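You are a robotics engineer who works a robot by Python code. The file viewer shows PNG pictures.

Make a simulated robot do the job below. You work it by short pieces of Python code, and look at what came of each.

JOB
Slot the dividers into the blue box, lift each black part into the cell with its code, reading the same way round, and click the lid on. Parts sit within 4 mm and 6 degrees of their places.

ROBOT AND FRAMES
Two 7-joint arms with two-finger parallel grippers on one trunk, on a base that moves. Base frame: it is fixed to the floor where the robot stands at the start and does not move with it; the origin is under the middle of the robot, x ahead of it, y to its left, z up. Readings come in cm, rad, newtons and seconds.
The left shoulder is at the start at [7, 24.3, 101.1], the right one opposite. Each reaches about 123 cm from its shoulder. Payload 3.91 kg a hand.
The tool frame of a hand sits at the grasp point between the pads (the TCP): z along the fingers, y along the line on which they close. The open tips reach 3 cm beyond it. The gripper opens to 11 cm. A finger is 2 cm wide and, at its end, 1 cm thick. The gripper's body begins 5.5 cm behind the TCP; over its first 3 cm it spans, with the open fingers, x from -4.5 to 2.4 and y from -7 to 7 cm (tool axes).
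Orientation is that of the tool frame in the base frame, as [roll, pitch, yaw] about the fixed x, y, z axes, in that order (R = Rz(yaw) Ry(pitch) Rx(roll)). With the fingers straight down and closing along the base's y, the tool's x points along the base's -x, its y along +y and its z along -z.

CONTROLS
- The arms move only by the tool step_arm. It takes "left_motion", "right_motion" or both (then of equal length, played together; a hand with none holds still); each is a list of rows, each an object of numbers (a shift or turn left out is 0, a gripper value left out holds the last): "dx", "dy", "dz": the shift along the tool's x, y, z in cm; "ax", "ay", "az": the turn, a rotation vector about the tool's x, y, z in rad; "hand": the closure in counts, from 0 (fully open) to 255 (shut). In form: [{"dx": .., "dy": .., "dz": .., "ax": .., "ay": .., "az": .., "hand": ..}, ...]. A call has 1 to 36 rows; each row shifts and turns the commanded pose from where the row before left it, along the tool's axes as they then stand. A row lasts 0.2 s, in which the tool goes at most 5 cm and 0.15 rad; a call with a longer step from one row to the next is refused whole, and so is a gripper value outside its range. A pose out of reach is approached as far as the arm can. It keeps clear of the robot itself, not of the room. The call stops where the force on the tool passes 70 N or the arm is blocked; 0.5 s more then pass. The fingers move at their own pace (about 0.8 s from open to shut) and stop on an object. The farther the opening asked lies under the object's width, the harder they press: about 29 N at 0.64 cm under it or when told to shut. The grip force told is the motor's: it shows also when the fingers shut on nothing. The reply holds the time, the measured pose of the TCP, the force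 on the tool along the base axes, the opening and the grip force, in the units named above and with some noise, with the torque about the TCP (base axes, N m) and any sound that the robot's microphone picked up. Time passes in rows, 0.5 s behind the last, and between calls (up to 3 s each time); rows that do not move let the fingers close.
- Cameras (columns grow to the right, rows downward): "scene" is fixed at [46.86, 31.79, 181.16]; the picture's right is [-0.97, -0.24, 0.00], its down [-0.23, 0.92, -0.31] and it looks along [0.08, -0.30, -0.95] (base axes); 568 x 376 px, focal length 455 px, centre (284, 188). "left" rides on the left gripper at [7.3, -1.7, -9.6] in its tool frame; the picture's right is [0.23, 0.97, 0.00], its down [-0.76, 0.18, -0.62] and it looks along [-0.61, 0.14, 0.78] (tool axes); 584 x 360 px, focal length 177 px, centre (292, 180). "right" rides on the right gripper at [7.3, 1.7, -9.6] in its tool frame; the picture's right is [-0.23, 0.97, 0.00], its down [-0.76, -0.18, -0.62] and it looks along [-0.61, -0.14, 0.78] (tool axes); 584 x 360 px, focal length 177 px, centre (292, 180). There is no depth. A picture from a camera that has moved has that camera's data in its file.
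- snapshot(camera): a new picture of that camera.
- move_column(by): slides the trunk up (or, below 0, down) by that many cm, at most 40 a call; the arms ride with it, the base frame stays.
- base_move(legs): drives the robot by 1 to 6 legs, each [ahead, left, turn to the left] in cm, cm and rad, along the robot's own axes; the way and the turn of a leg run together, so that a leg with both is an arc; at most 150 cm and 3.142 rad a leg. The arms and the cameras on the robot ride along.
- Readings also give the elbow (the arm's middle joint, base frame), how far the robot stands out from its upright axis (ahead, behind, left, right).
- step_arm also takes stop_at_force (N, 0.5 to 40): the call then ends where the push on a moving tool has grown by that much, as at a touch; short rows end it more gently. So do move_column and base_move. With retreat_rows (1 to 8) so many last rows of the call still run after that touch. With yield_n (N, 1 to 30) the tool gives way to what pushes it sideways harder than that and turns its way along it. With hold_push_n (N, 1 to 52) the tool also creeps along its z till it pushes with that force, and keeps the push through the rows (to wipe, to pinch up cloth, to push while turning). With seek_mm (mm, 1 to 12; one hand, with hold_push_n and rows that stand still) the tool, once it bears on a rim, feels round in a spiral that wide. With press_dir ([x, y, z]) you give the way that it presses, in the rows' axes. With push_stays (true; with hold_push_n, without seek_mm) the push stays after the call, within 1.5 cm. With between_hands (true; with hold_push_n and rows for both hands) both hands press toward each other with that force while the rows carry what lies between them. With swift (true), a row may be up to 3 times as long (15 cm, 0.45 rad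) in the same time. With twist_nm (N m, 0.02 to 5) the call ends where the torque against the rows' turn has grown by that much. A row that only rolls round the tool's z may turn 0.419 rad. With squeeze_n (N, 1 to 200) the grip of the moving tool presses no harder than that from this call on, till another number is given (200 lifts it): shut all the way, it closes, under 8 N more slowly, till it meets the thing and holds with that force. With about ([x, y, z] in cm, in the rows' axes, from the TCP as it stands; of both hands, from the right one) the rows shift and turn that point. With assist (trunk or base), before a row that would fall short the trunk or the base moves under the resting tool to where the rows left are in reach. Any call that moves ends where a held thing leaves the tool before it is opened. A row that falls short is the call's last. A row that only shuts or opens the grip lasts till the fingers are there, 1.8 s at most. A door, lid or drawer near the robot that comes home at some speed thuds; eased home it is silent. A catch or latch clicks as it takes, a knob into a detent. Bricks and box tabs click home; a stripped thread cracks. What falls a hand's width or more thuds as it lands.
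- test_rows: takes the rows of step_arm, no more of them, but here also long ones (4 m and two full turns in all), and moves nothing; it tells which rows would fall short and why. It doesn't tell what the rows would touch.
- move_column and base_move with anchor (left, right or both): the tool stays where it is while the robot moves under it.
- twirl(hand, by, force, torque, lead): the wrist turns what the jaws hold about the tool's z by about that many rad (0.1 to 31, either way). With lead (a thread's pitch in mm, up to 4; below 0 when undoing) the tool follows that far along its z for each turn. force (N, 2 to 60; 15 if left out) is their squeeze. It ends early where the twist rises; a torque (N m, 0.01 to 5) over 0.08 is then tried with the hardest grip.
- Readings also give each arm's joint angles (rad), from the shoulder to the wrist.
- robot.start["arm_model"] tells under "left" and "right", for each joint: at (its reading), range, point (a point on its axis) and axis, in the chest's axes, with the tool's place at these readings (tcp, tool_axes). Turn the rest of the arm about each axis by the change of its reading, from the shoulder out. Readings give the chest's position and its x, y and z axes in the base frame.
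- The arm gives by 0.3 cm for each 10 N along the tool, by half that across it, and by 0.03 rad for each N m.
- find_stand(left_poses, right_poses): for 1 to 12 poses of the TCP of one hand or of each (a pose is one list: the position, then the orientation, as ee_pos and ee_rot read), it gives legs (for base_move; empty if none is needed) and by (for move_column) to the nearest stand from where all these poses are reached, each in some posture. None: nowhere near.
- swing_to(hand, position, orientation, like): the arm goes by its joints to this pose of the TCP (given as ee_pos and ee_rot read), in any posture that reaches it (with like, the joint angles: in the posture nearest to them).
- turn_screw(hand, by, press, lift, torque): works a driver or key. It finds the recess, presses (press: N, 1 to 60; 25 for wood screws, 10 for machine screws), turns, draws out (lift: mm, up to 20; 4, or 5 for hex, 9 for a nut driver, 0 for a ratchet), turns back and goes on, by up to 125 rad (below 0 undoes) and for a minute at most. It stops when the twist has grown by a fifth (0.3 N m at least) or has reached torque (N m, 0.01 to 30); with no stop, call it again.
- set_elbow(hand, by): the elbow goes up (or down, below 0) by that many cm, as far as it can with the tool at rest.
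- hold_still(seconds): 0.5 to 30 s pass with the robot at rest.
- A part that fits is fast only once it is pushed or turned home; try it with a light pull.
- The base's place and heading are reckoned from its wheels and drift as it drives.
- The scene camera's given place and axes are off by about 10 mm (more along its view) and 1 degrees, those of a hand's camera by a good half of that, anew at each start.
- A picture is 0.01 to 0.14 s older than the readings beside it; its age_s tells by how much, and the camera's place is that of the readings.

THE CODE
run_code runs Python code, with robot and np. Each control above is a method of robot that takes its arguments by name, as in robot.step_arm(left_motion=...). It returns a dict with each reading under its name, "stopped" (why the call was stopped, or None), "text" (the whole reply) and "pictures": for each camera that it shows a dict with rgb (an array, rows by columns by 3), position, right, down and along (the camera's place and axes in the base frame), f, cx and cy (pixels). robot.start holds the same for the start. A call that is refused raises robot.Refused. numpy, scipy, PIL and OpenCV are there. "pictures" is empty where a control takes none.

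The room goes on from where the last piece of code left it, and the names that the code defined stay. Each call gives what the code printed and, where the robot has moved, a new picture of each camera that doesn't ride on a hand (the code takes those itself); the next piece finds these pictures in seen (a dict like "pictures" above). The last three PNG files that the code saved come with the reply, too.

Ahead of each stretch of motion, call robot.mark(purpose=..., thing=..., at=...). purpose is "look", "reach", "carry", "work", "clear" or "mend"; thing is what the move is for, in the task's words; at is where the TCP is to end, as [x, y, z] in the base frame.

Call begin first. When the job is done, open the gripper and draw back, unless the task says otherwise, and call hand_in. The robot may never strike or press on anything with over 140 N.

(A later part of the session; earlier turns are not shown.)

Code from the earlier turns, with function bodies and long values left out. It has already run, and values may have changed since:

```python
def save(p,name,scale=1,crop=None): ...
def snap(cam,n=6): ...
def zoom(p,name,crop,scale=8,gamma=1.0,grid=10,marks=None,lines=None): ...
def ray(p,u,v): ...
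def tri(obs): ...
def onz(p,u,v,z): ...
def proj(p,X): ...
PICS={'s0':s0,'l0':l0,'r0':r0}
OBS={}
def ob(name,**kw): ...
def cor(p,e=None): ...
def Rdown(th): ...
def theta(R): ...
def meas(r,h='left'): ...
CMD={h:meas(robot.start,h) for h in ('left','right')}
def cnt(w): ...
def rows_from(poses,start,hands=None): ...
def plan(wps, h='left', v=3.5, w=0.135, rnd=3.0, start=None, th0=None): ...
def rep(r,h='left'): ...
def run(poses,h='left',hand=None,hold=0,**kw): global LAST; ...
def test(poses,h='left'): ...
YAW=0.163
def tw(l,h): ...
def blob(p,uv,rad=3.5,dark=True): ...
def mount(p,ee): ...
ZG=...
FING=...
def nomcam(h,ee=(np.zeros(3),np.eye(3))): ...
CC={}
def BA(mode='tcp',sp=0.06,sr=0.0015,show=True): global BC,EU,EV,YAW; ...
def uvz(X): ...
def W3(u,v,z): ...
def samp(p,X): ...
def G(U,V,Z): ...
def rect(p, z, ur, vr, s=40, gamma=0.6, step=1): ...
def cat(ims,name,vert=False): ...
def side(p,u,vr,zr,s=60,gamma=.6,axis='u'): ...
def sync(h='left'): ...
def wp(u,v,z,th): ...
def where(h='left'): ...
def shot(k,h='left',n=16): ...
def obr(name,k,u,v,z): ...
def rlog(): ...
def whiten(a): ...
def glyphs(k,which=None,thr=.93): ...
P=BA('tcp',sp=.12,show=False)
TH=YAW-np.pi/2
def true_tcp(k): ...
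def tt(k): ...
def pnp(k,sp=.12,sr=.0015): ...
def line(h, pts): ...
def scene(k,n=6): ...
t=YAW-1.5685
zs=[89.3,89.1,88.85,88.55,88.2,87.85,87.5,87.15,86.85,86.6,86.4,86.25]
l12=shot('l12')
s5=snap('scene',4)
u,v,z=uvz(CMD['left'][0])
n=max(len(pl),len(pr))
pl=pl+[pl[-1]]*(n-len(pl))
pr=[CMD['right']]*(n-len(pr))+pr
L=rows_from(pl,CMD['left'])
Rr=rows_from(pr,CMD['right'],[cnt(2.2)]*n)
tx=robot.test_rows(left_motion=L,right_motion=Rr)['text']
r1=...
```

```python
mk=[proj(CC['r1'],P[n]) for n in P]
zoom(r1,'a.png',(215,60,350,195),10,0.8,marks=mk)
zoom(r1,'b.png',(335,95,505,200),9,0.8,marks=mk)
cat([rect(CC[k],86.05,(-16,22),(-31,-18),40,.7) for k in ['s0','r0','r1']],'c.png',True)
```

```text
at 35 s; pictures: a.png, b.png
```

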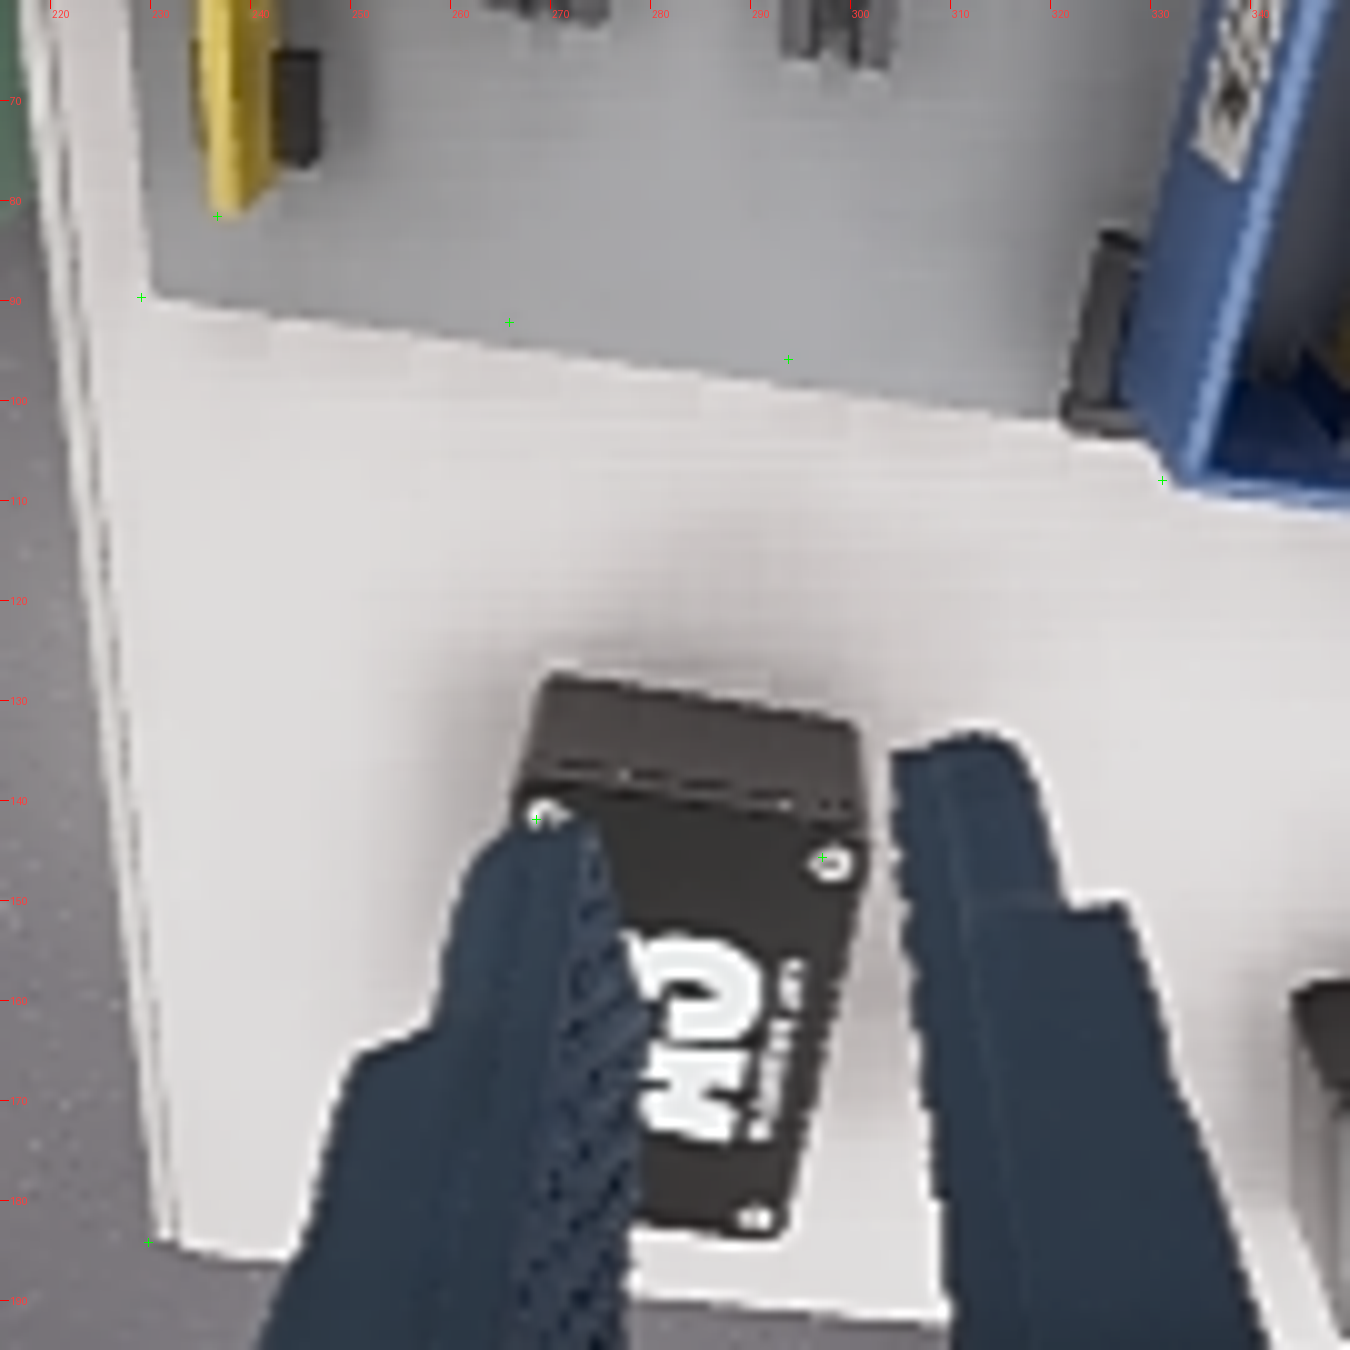

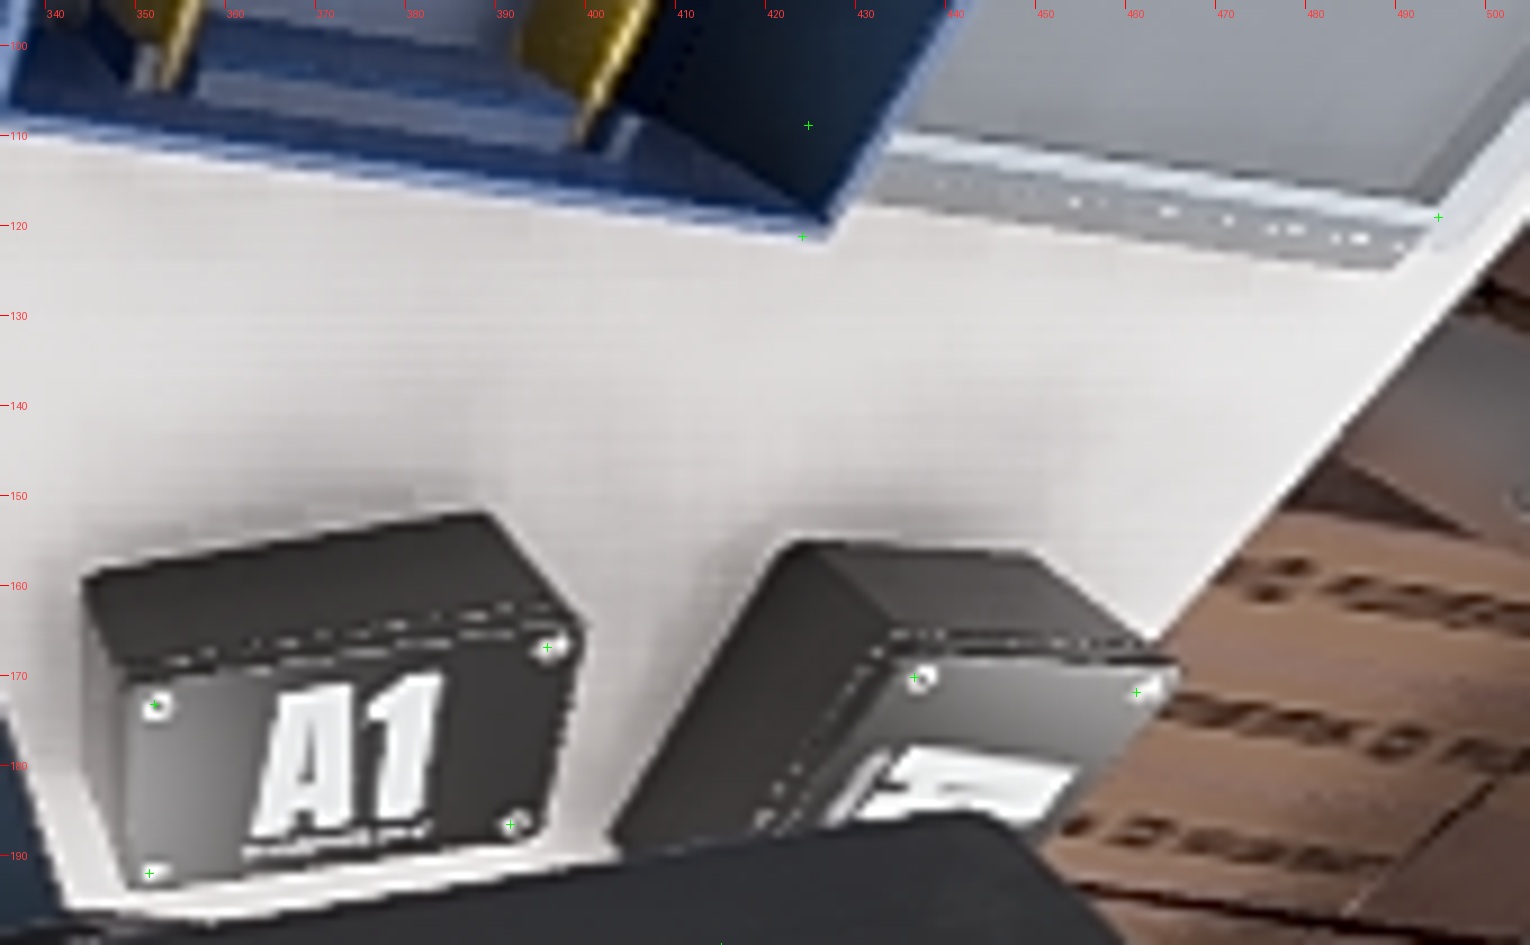

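```python
PICS['r1']=r1
ob('S1e3',r1=(237.3,81.4));ob('plN3',r1=(230,89.6));ob('A3c',r1=(298.1,146.3));ob('A3d',r1=(269.8,141.7));ob('tabN',r1=(230.6,184.3))
ob('A3a',r1=(290.5,181.8),s0=(271,153));ob('A3b',s0=(289.8,154.7))
ob('A1d',r1=(352.4,173.4));ob('A1c',r1=(396.1,166.9));ob('A1a',r1=(392.3,186.5));ob('A1b',r1=(352.2,191.9));ob('A2d',r1=(437.5,170.3));ob('A2c',r1=(462.4,171.4))
ob('lidF3',r1=(495.5,119.3))
ZG[0]+=['A3a','A3b']
FING['right']+=[((1,1.13),(304,135.3)),((1,-1.13),(274.3,141.8)),((-1,-1.13),(280,161.5))]
def BA2(show=False):
    global OBS,BC,EU,EV,YAW,P
    keep=(OBS,BC,EU,EV,YAW)
    OBS={n:{k:v for k,v in o.items() if k in PICS} for n,o in OBS.items()};OBS={n:o for n,o in OBS.items() if o}
    try: P=BA('tcp',sp=.12,show=show)
    finally: OBS=keep[0]
    print('frame moved',BC-keep[1],YAW-keep[4])
BA2(True);TH=YAW-np.pi/2
CMD['right']=tt('r1')
c1=uvz((P['S1e1']+P['S1e3'])/2);print(c1)
robot.mark(purpose='reach',thing='first short divider',at=W3(c1[0],c1[1],86.45).tolist())
r=run(plan([wp(c1[0],c1[1],91.5,TH),wp(c1[0],c1[1],86.45,TH)],'right',v=2.5,rnd=2),'right',hold=1);where('right')
r2=shot('r2','right')
zoom(r2,'a.png',(0,0,584,360),2.5,0.8,grid=50)
cat([rect(CC['r2'],c1[2],(-21,-14),(-14,3),90,.8)],'b.png')
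```

```text
tcp cost 63.76401731357152 {'scene': array([-0.1536, -0.4008, -1.3887,  0.0034,  0.0004,  0.0261]), 'left': array([-0.3578, -0.1748, -0.0217, -0.0001,  0.0037, -0.0044]), 'right': array([ 0.0436,  0.516 ,  0.0871, -0.0006,  0.0021, -0.0032])} [-0.046   0.0825  0.0133]
{'l0': array([-0.0389,  0.0132, -0.0072, -0.0008,  0.0001, -0.0002]), 'r0': array([-0.0486, -0.0518, -0.0015,  0.0001,  0.0001, -0.0005]), 'l1': array([ 0.0475, -0.1505,  0.0871, -0.0008, -0.0008,  0.0015]), 'l2': array([ 0.0718,  0.0053, -0.0495,  0.001 ,  0.0007, -0.0014]), 'l3': array([ 0.1425,  0.0062, -0.025 ,  0.0002, -0.0007, -0.0009]), 'l4': array([-0.1762,  0.0569, -0.0337,  0.0005,  0.0017,  0.0008]), 'r1': array([-0.0326, -0.0002,  0.0041,  0.    , -0.0004,  0.    ])}
box [64.0644 21.9115 87.7902] 0.16753349856656613
A2a [ 18.91 -28.51  86.03] {}
A2b [ 14.64 -28.76  86.03] {}
A2c [ 18.52 -21.55  86.02] {}
A2d [ 14.25 -21.79  86.03] {}
A1a [  8.61 -26.09  86.03] {}
A1b [  2.01 -28.26  86.03] {}
A1c [  7.26 -22.04  86.03] {}
A1d [  0.66 -24.2   86.03] {}
lidF3 [ 19.57 -13.48  83.58] {'l0': [-0.1, 0.7]}
lidN3 [  8.38 -13.43  83.58] {'l0': [-1.5, -0.3]}
lidN1 [ 8.31 13.46 83.58] {'l0': [-0.7, -0.1]}
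boxF3 [  6.01 -13.98  87.79] {}
boxF1 [ 6.08 13.94 87.79] {}
h1 [ 5.96 17.14 81.29] {}
h2 [-3.45 17.12 81.29] {}
tab [ 22.83 -33.07  81.95] {}
h3 [ 5.96 25.13 81.29] {}
boxN1 [-6.08 13.96 87.79] {'s0': [-0.6, -0.2]}
boxN3 [ -6.01 -13.92  87.79] {}
tabN [-21.17 -32.9   81.95] {}
lidF1 [19.41 13.49 83.59] {'l0': [-0.8, 0.3]}
L1n1 [-10.52   4.33  85.24] {'s0': [-0.2, 0.5], 'l4': [-1.0, -0.2]}
L1n3 [-10.53  -4.51  85.24] {}
L2n1 [-14.14   4.32  85.24] {}
L2n3 [-14.16  -4.53  85.24] {}
A3c [ -9.13 -20.38  86.03] {}
A3d [-13.37 -20.23  86.03] {}
L1e1 [-10.61  13.63  85.24] {}
L2e1 [-14.19  13.63  85.24] {}
L2e3 [-14.13 -13.78  85.24] {}
L1e3 [-10.56 -13.75  85.24] {}
S2e1 [-17.76  12.94  85.3 ] {}
S2e3 [-17.74   1.38  85.3 ] {'l1': [-0.2, -0.6]}
S1e1 [-17.77  -1.52  85.3 ] {}
S1e3 [-17.74 -13.    85.29] {'s0': [0.1, 0.5]}
plF1 [20.3  14.61 82.59] {}
plN3 [-19.53 -14.71  82.6 ] {'l1': [0.1, -0.6]}
gA1 [ 0.08  9.75 83.14] {}
g1 [ 0.07  7.43 83.14] {}
gA2 [ 0.08  0.93 83.14] {}
g2 [ 0.07 -1.39 83.14] {}
gA3 [ 0.05 -7.89 83.15] {}
g3 [  0.04 -10.23  83.14] {}
sF1 [ 5.27  4.35 83.14] {}
sF3 [ 5.31 -4.51 83.14] {}
A3a [ -9.37 -27.36  86.03] {}
A3b [-13.67 -27.16  86.03] {}
frame moved [ 0.0207 -0.0046 -0.0259] 0.0005898030327921577
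 true r1 [-10.7545 -15.0211 100.0265] dth -1.2164 tilt u,v -0.0014 -0.0015  read [-10.7182 -15.0144 100.03  ]
[-17.7546  -7.2606  85.2955]
t 37.4 stopped None pos [47.62 11.7  86.48] th -1.3976 zaxis [-0.0019  0.0017 -1.    ] F [0.0, -0.2, 0.5] T [0.01, -0.02, 0.01] open 2.26 grip 0.1
  joints [1.888, 0.293, -1.744, 2.206, -1.375, 1.326, 0.12] chest [0.78, 0.45, 101.02] cmd [47.7691 11.7919 86.45  ] -1.4033
   right joints allow a turn about the tool's z of : [3.84, -3.142]
  uvz [-17.917   -7.3264  86.48  ] dth -1.5651 tilt u,v -0.0016 0.0020
  cam-nominal [ 0.0651 -0.1175 -0.0819] [0.0017 0.0004 0.0001]
at 37 s; pictures: scene, a.png, b.png
```

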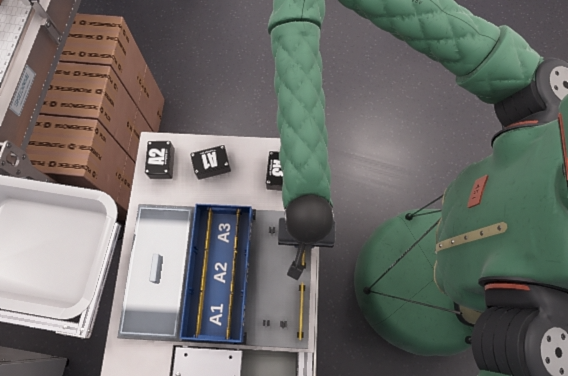

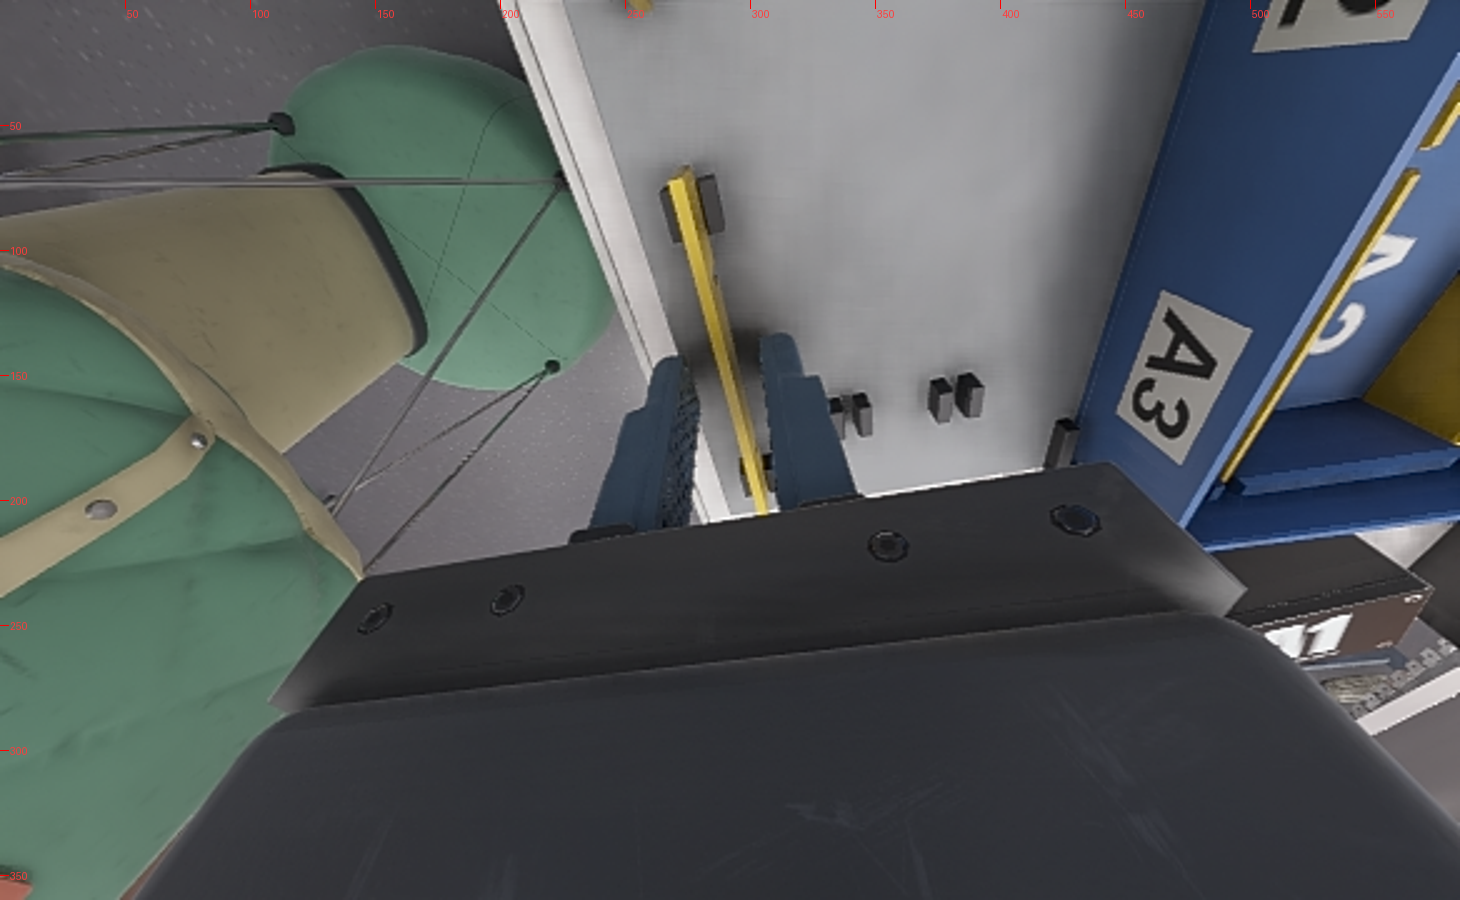

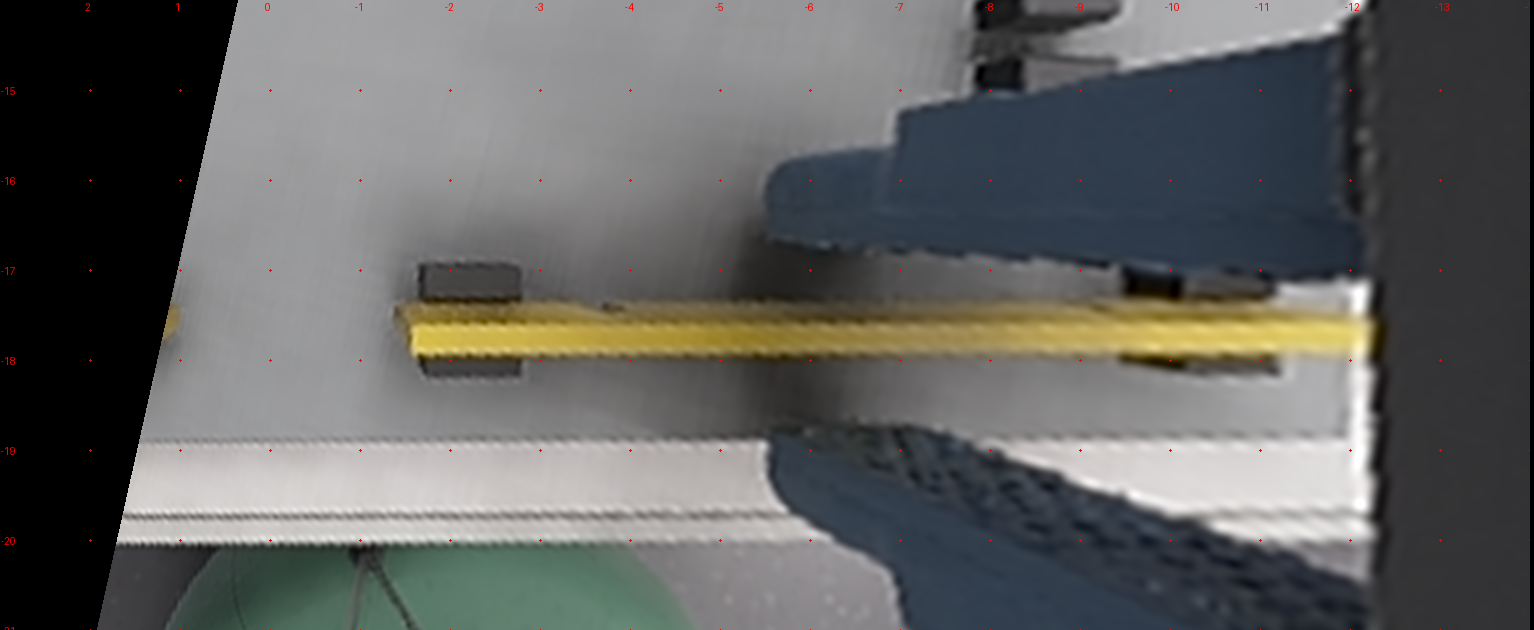

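```python
sync('right');u,v,z=uvz(CMD['right'][0])
r=run(line('right',[(-17.78,v,z,TH+.002)]),'right',hand=[255]*3,hold=2);where('right')
r3=shot('r3','right',8)
robot.mark(purpose='carry',thing='first short divider',at=W3(.12,-4.48,86.9).tolist())
r=run(plan([wp(-17.78,v,93.5,TH),wp(.15,-4.48,93.8,YAW),wp(.15,-4.48,92.2,YAW)],'right',v=2.5,rnd=2),'right',hold=1);where('right')
r4=shot('r4','right');glyphs('r4');p,R=pnp('r4')
zoom(r4,'a.png',(0,0,584,360),2.5,0.8,grid=50)
dz=z-85.29
cat([rect(CC['r4'],p[2]-dz,(-7,3),(-6.5,-2.5),100,.8),rect(CC['r4'],85.64,(-7,7),(-9,7),70,.6)],'b.png')
cat([rect(CC['r3'],85.29,(-20,-15),(-10,0),90,.8)],'c.png')
```

```text
t 38.1 stopped None pos [47.76 11.75 86.49] th -1.4066 zaxis [ 0.0082  0.0034 -1.    ] F [0.3, -0.8, 0.6] T [0.02, 0.04, 0.06] open 0.24 grip 28.9
  joints [1.89, 0.291, -1.747, 2.208, -1.382, 1.325, 0.133] chest [0.78, 0.45, 101.01] cmd [47.755  11.7228 86.48  ] -1.4013
   left_mean force : [0.42, -0.06, -0.08]
   right_mean force : [0.29, 0.15, 0.28]
   right joints allow a turn about the tool's z of : [3.84, -3.142]
  uvz [-17.7706  -7.3004  86.49  ] dth -1.5741 tilt u,v 0.0086 0.0020
  cam-nominal [ 0.2045 -0.0872 -0.1288] [-0.0012  0.0018 -0.001 ]
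t 41.7 stopped None pos [65.16 17.68 92.07] th 0.1576 zaxis [ 0.0021 -0.0003 -1.    ] F [-0.3, -0.1, -0.7] T [0.0, 0.02, 0.01] open 0.24 grip 28.9
  joints [1.773, 0.225, -1.59, 1.778, -1.384, 1.552, -1.749] chest [0.77, 0.49, 101.07] cmd [64.9594 17.5192 92.2   ] 0.1675
   right joints allow a turn about the tool's z of : [5.411, -1.222]
  uvz [ 0.3746 -4.3549 92.07  ] dth -0.0099 tilt u,v 0.0020 -0.0006
  cam-nominal [-0.0338 -0.1859  0.0556] [-0.0003 -0.0018  0.0003]
r4 {'gA1': ([0.13, 0.11], np.float64(0.991)), 'g1': ([0.13, 0.11], np.float64(0.992)), 'gA2': ([0.14, 0.12], np.float64(0.994)), 'g2': ([0.14, 0.13], np.float64(0.99)), 'gA3': ([0.13, 0.13], np.float64(0.982)), 'g3': ([0.15, 0.12], np.float64(0.985))}
 pnp r4 6 1.22 [-0.1482 -0.0685 -0.0786  0.0003 -0.0003  0.0003]
 true r4 [ 0.236  -4.4776 92.0865] dth -0.0104 tilt u,v 0.0017 -0.0006  read [ 0.3746 -4.3549 92.07  ]
at 42 s; pictures: scene, a.png, b.png, c.png
```

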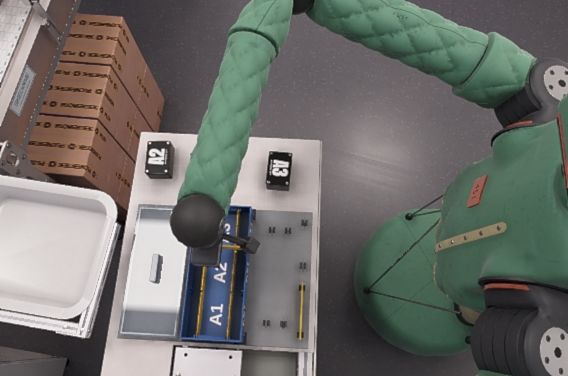

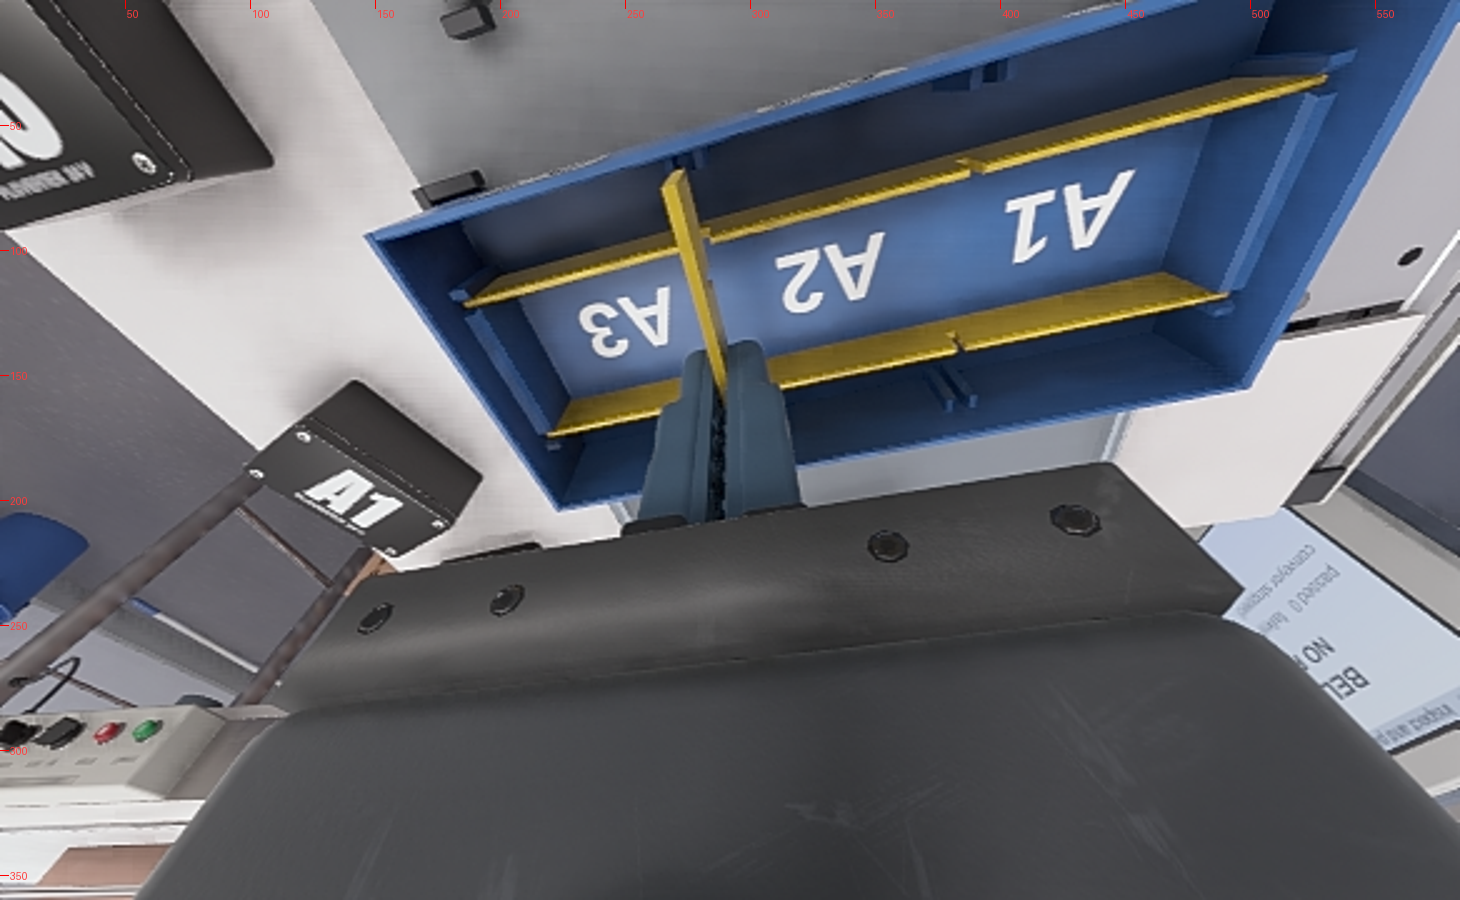

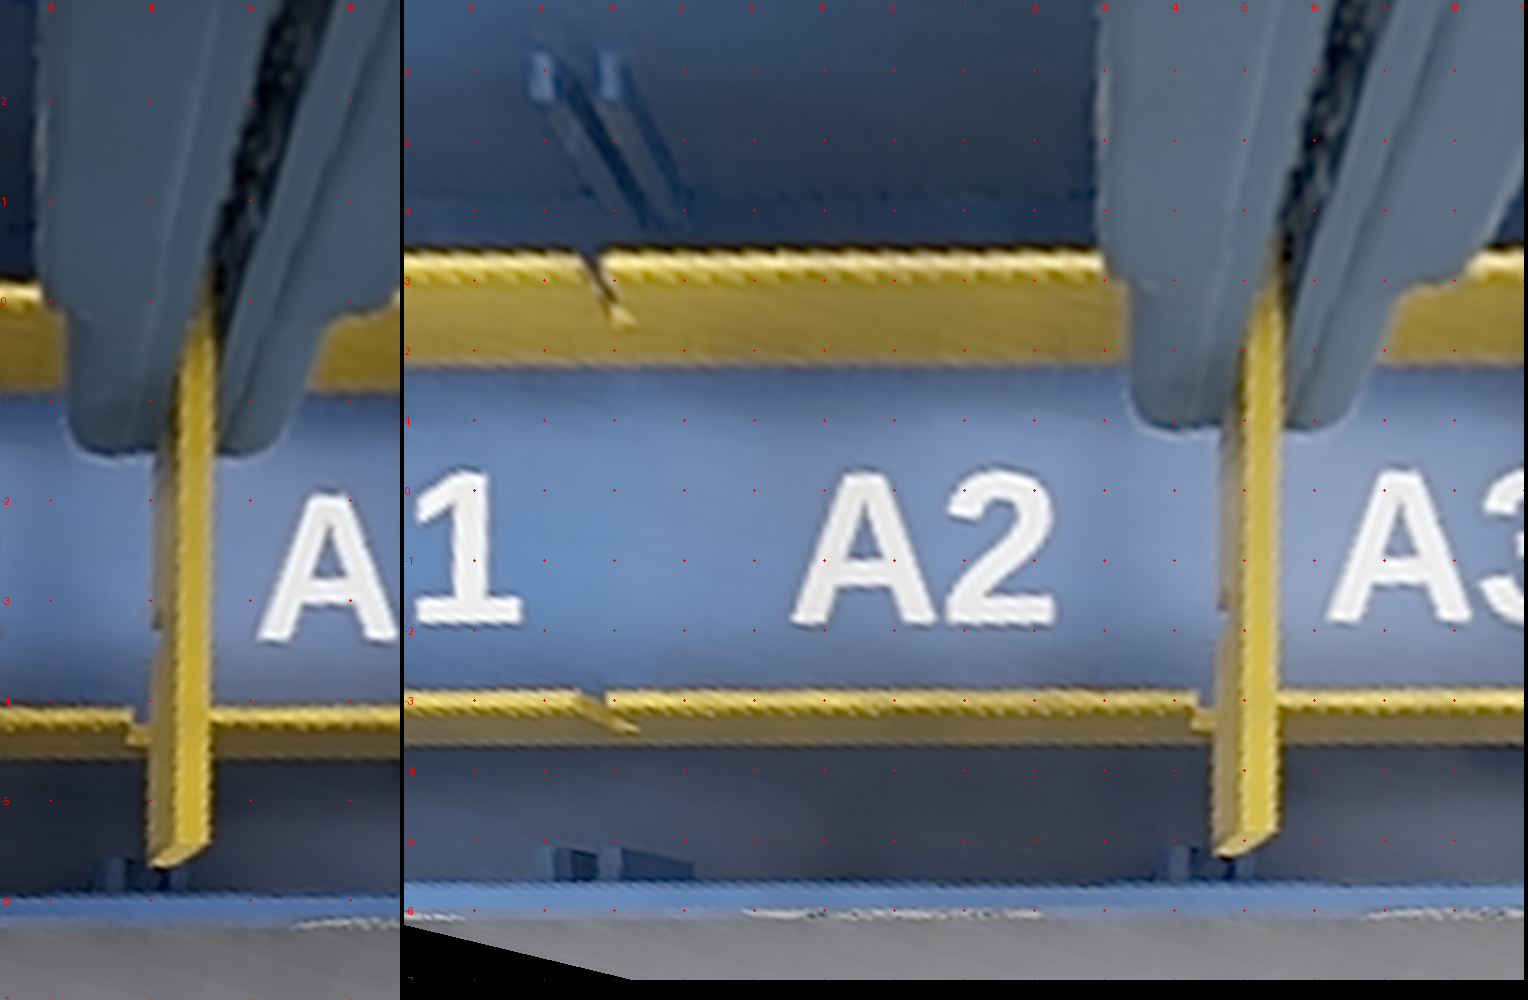

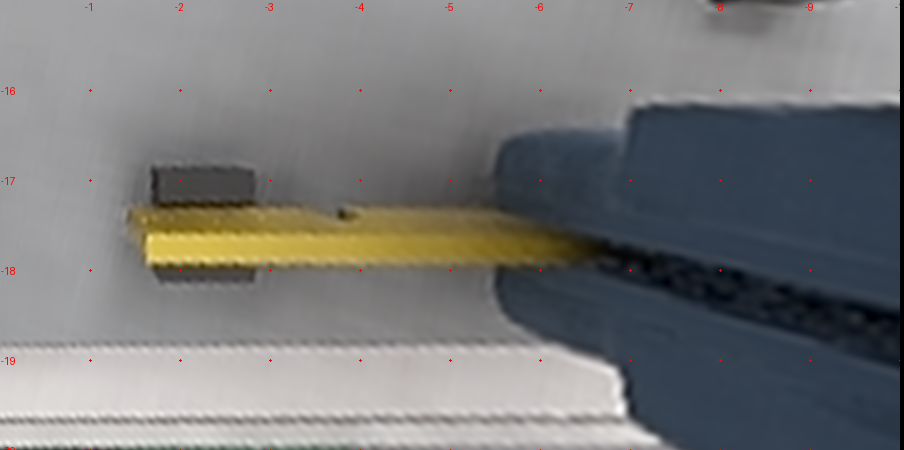

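```python
CMD['right']=true_tcp('r4')
t=YAW-.002
zs=[91.95,91.75,91.55,91.35,91.1,90.8,90.5,90.2,89.9,89.6,89.3,89.0,88.7,88.4,88.1,87.8,87.5,87.2,86.95,86.75,86.6,86.45]
r=run(line('right',[(.11,-4.5,z,t) for z in zs]),'right',stop_at_force=7);where('right')
r5=shot('r5','right');glyphs('r5');p,R=pnp('r5')
zoom(r5,'a.png',(0,0,584,360),2.5,0.8,grid=50)
cat([rect(CC['r5'],p[2]-dz,(-7,3),(-6.5,-2.5),100,.8),rect(CC['r5'],85.64,(-7,7),(-9,7),70,.6)],'b.png')
```

```text
t 46.9 stopped stopped in row 22 (right hand): the force on the tool changed by as much as was asked; the commanded pose now lies on the row's line, as far along as the tool got pos [65.07 17.58 86.81] th 0.1666 zaxis [-0.0025 -0.0031 -1.    ] F [0.2, 0.8, 1.5] T [-0.01, 0.05, -0.02] open 0.24 grip 28.9
  joints [1.717, 0.225, -1.628, 1.796, -1.443, 1.511, -1.744] chest [0.75, 0.5, 101.06] cmd [65.07 17.58 86.81] 0.1666
   right joints allow a turn about the tool's z of : [5.411, -1.222]
   stopped in row 22 (right hand) : the force on the tool changed by as much as was asked; the commanded pose now lies on the row's line, as far along as the tool got
  uvz [ 0.2692 -4.4385 86.81  ] dth -0.0009 tilt u,v -0.0030 -0.0026
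  cam-nominal [ 0.1265 -0.1053 -0.1174] [ 0.0026 -0.0016 -0.    ]
r5 {'gA1': ([0.22, 0.02], np.float64(0.992)), 'g1': ([0.22, 0.02], np.float64(0.993)), 'gA2': ([0.24, 0.04], np.float64(0.992)), 'g2': ([0.24, 0.05], np.float64(0.984)), 'gA3': ([0.24, 0.03], np.float64(0.97)), 'g3': ([0.26, 0.02], np.float64(0.987))}
 pnp r5 6 2.38 [-0.094  -0.1695 -0.1349  0.0005  0.0002  0.0011]
 true r5 [ 0.0328 -4.4764 86.8073] dth -0.0017 tilt u,v -0.0033 -0.0017  read [ 0.2692 -4.4385 86.81  ]
at 47 s; pictures: scene, a.png, b.png
```

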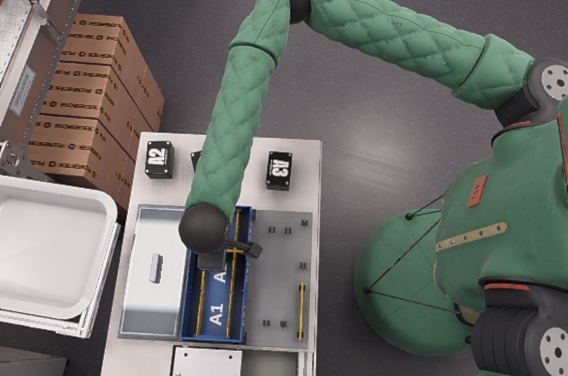

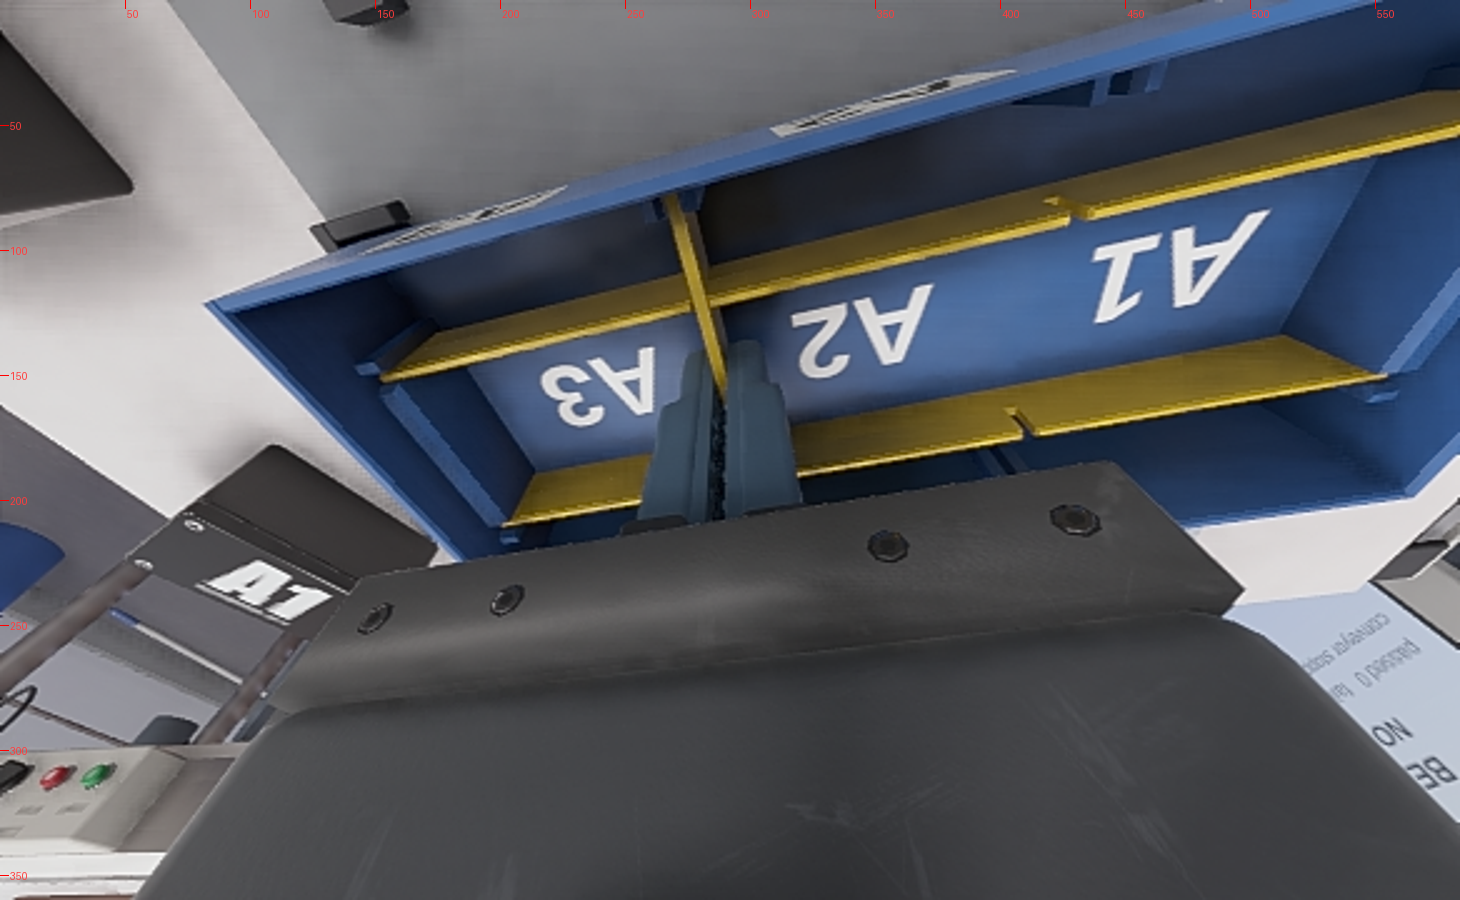

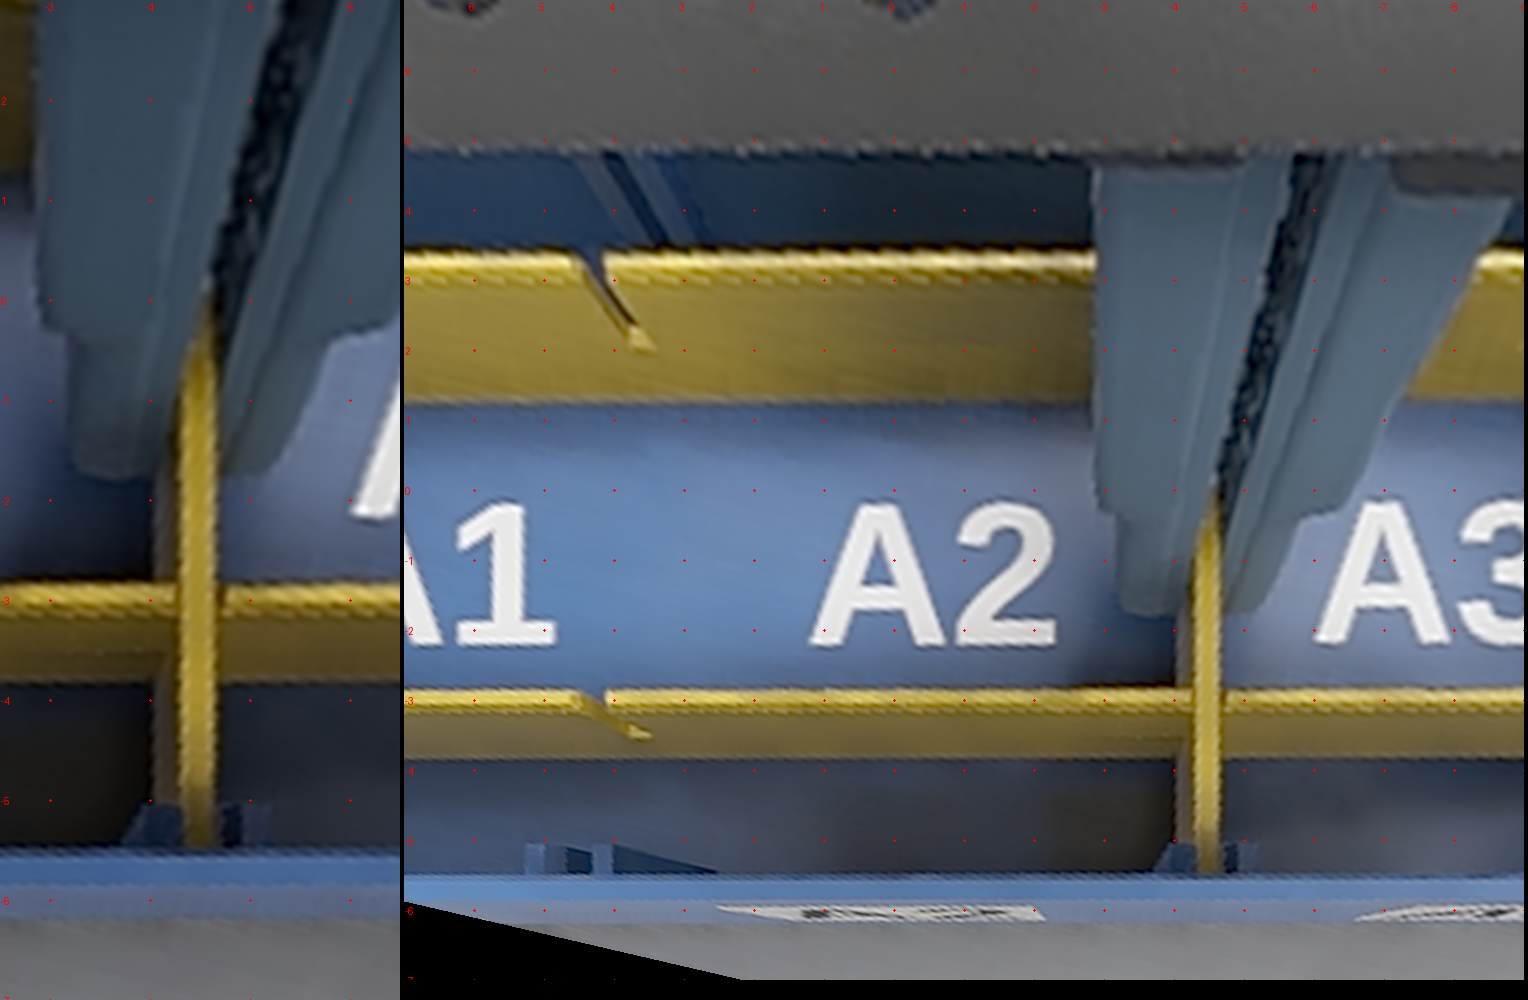

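```python
p,R=true_tcp('r5');CMD['right']=(p+.08*EU+.02*EV,R);u,v,z=uvz(CMD['right'][0])
robot.mark(purpose='clear',thing='first short divider',at=W3(u,v,92.5).tolist())
r=run([CMD['right']],'right',hand=cnt(2.2))
c2=uvz((P['S2e1']+P['S2e3'])/2)
robot.mark(purpose='reach',thing='second short divider',at=W3(c2[0],c2[1],86.45).tolist())
r=run(plan([wp(u,v,93,YAW),wp(c2[0]+.03,c2[1],93,TH),wp(c2[0]+.03,c2[1],86.45,TH)],'right',v=2.8,rnd=2),'right',hold=1);where('right')
r6=shot('r6','right');s=scene('s14');glyphs('s14')
cat([rect(CC['r6'],85.29,(-21,-14),(1,16),90,.8)],'b.png');zoom(s,'c.png',(150,180,330,360),7,0.7)
```

```text
t 47.8 stopped None pos [64.87 17.56 86.86] th 0.1666 zaxis [-0.0025 -0.0031 -1.    ] F [-0.3, 0.3, 0.4] T [-0.01, 0.0, -0.03] open 2.19 grip 0.0
  joints [1.717, 0.225, -1.628, 1.798, -1.443, 1.511, -1.744] chest [0.76, 0.49, 101.07] cmd [64.9187 17.5363 86.8073] 0.1659
   left_mean force : [-0.05, 0.18, 0.12]
   right_mean force : [0.21, -0.03, 0.78]
   right joints allow a turn about the tool's z of : [5.411, -1.222]
t 51.6 stopped None pos [45.33 25.96 86.36] th -1.3976 zaxis [-0.0008  0.0009 -1.    ] F [-0.1, -0.5, -0.1] T [0.0, -0.02, -0.02] open 2.19 grip 0.1
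  joints [1.885, 0.01, -1.709, 2.0, -1.344, 1.321, 0.197] chest [0.76, 0.55, 101.07] cmd [45.395 26.018 86.45 ] -1.4033
   right joints allow a turn about the tool's z of : [3.142, -3.142]
  uvz [-17.797    7.1158  86.36  ] dth -1.5651 tilt u,v -0.0006 0.0010
  cam-nominal [ 0.2563 -0.0653  0.1237] [-0.0017 -0.0012 -0.0005]
s14 {'gA1': ([0.09, -0.01], np.float64(0.986)), 'g1': ([0.09, -0.0], np.float64(0.989)), 'gA2': ([0.07, 0.01], np.float64(0.989)), 'g2': ([0.07, 0.03], np.float64(0.989)), 'gA3': ([0.06, 0.02], np.float64(0.992)), 'g3': ([0.07, 0.02], np.float64(0.985))}
at 52 s; pictures: scene, b.png, c.png
```

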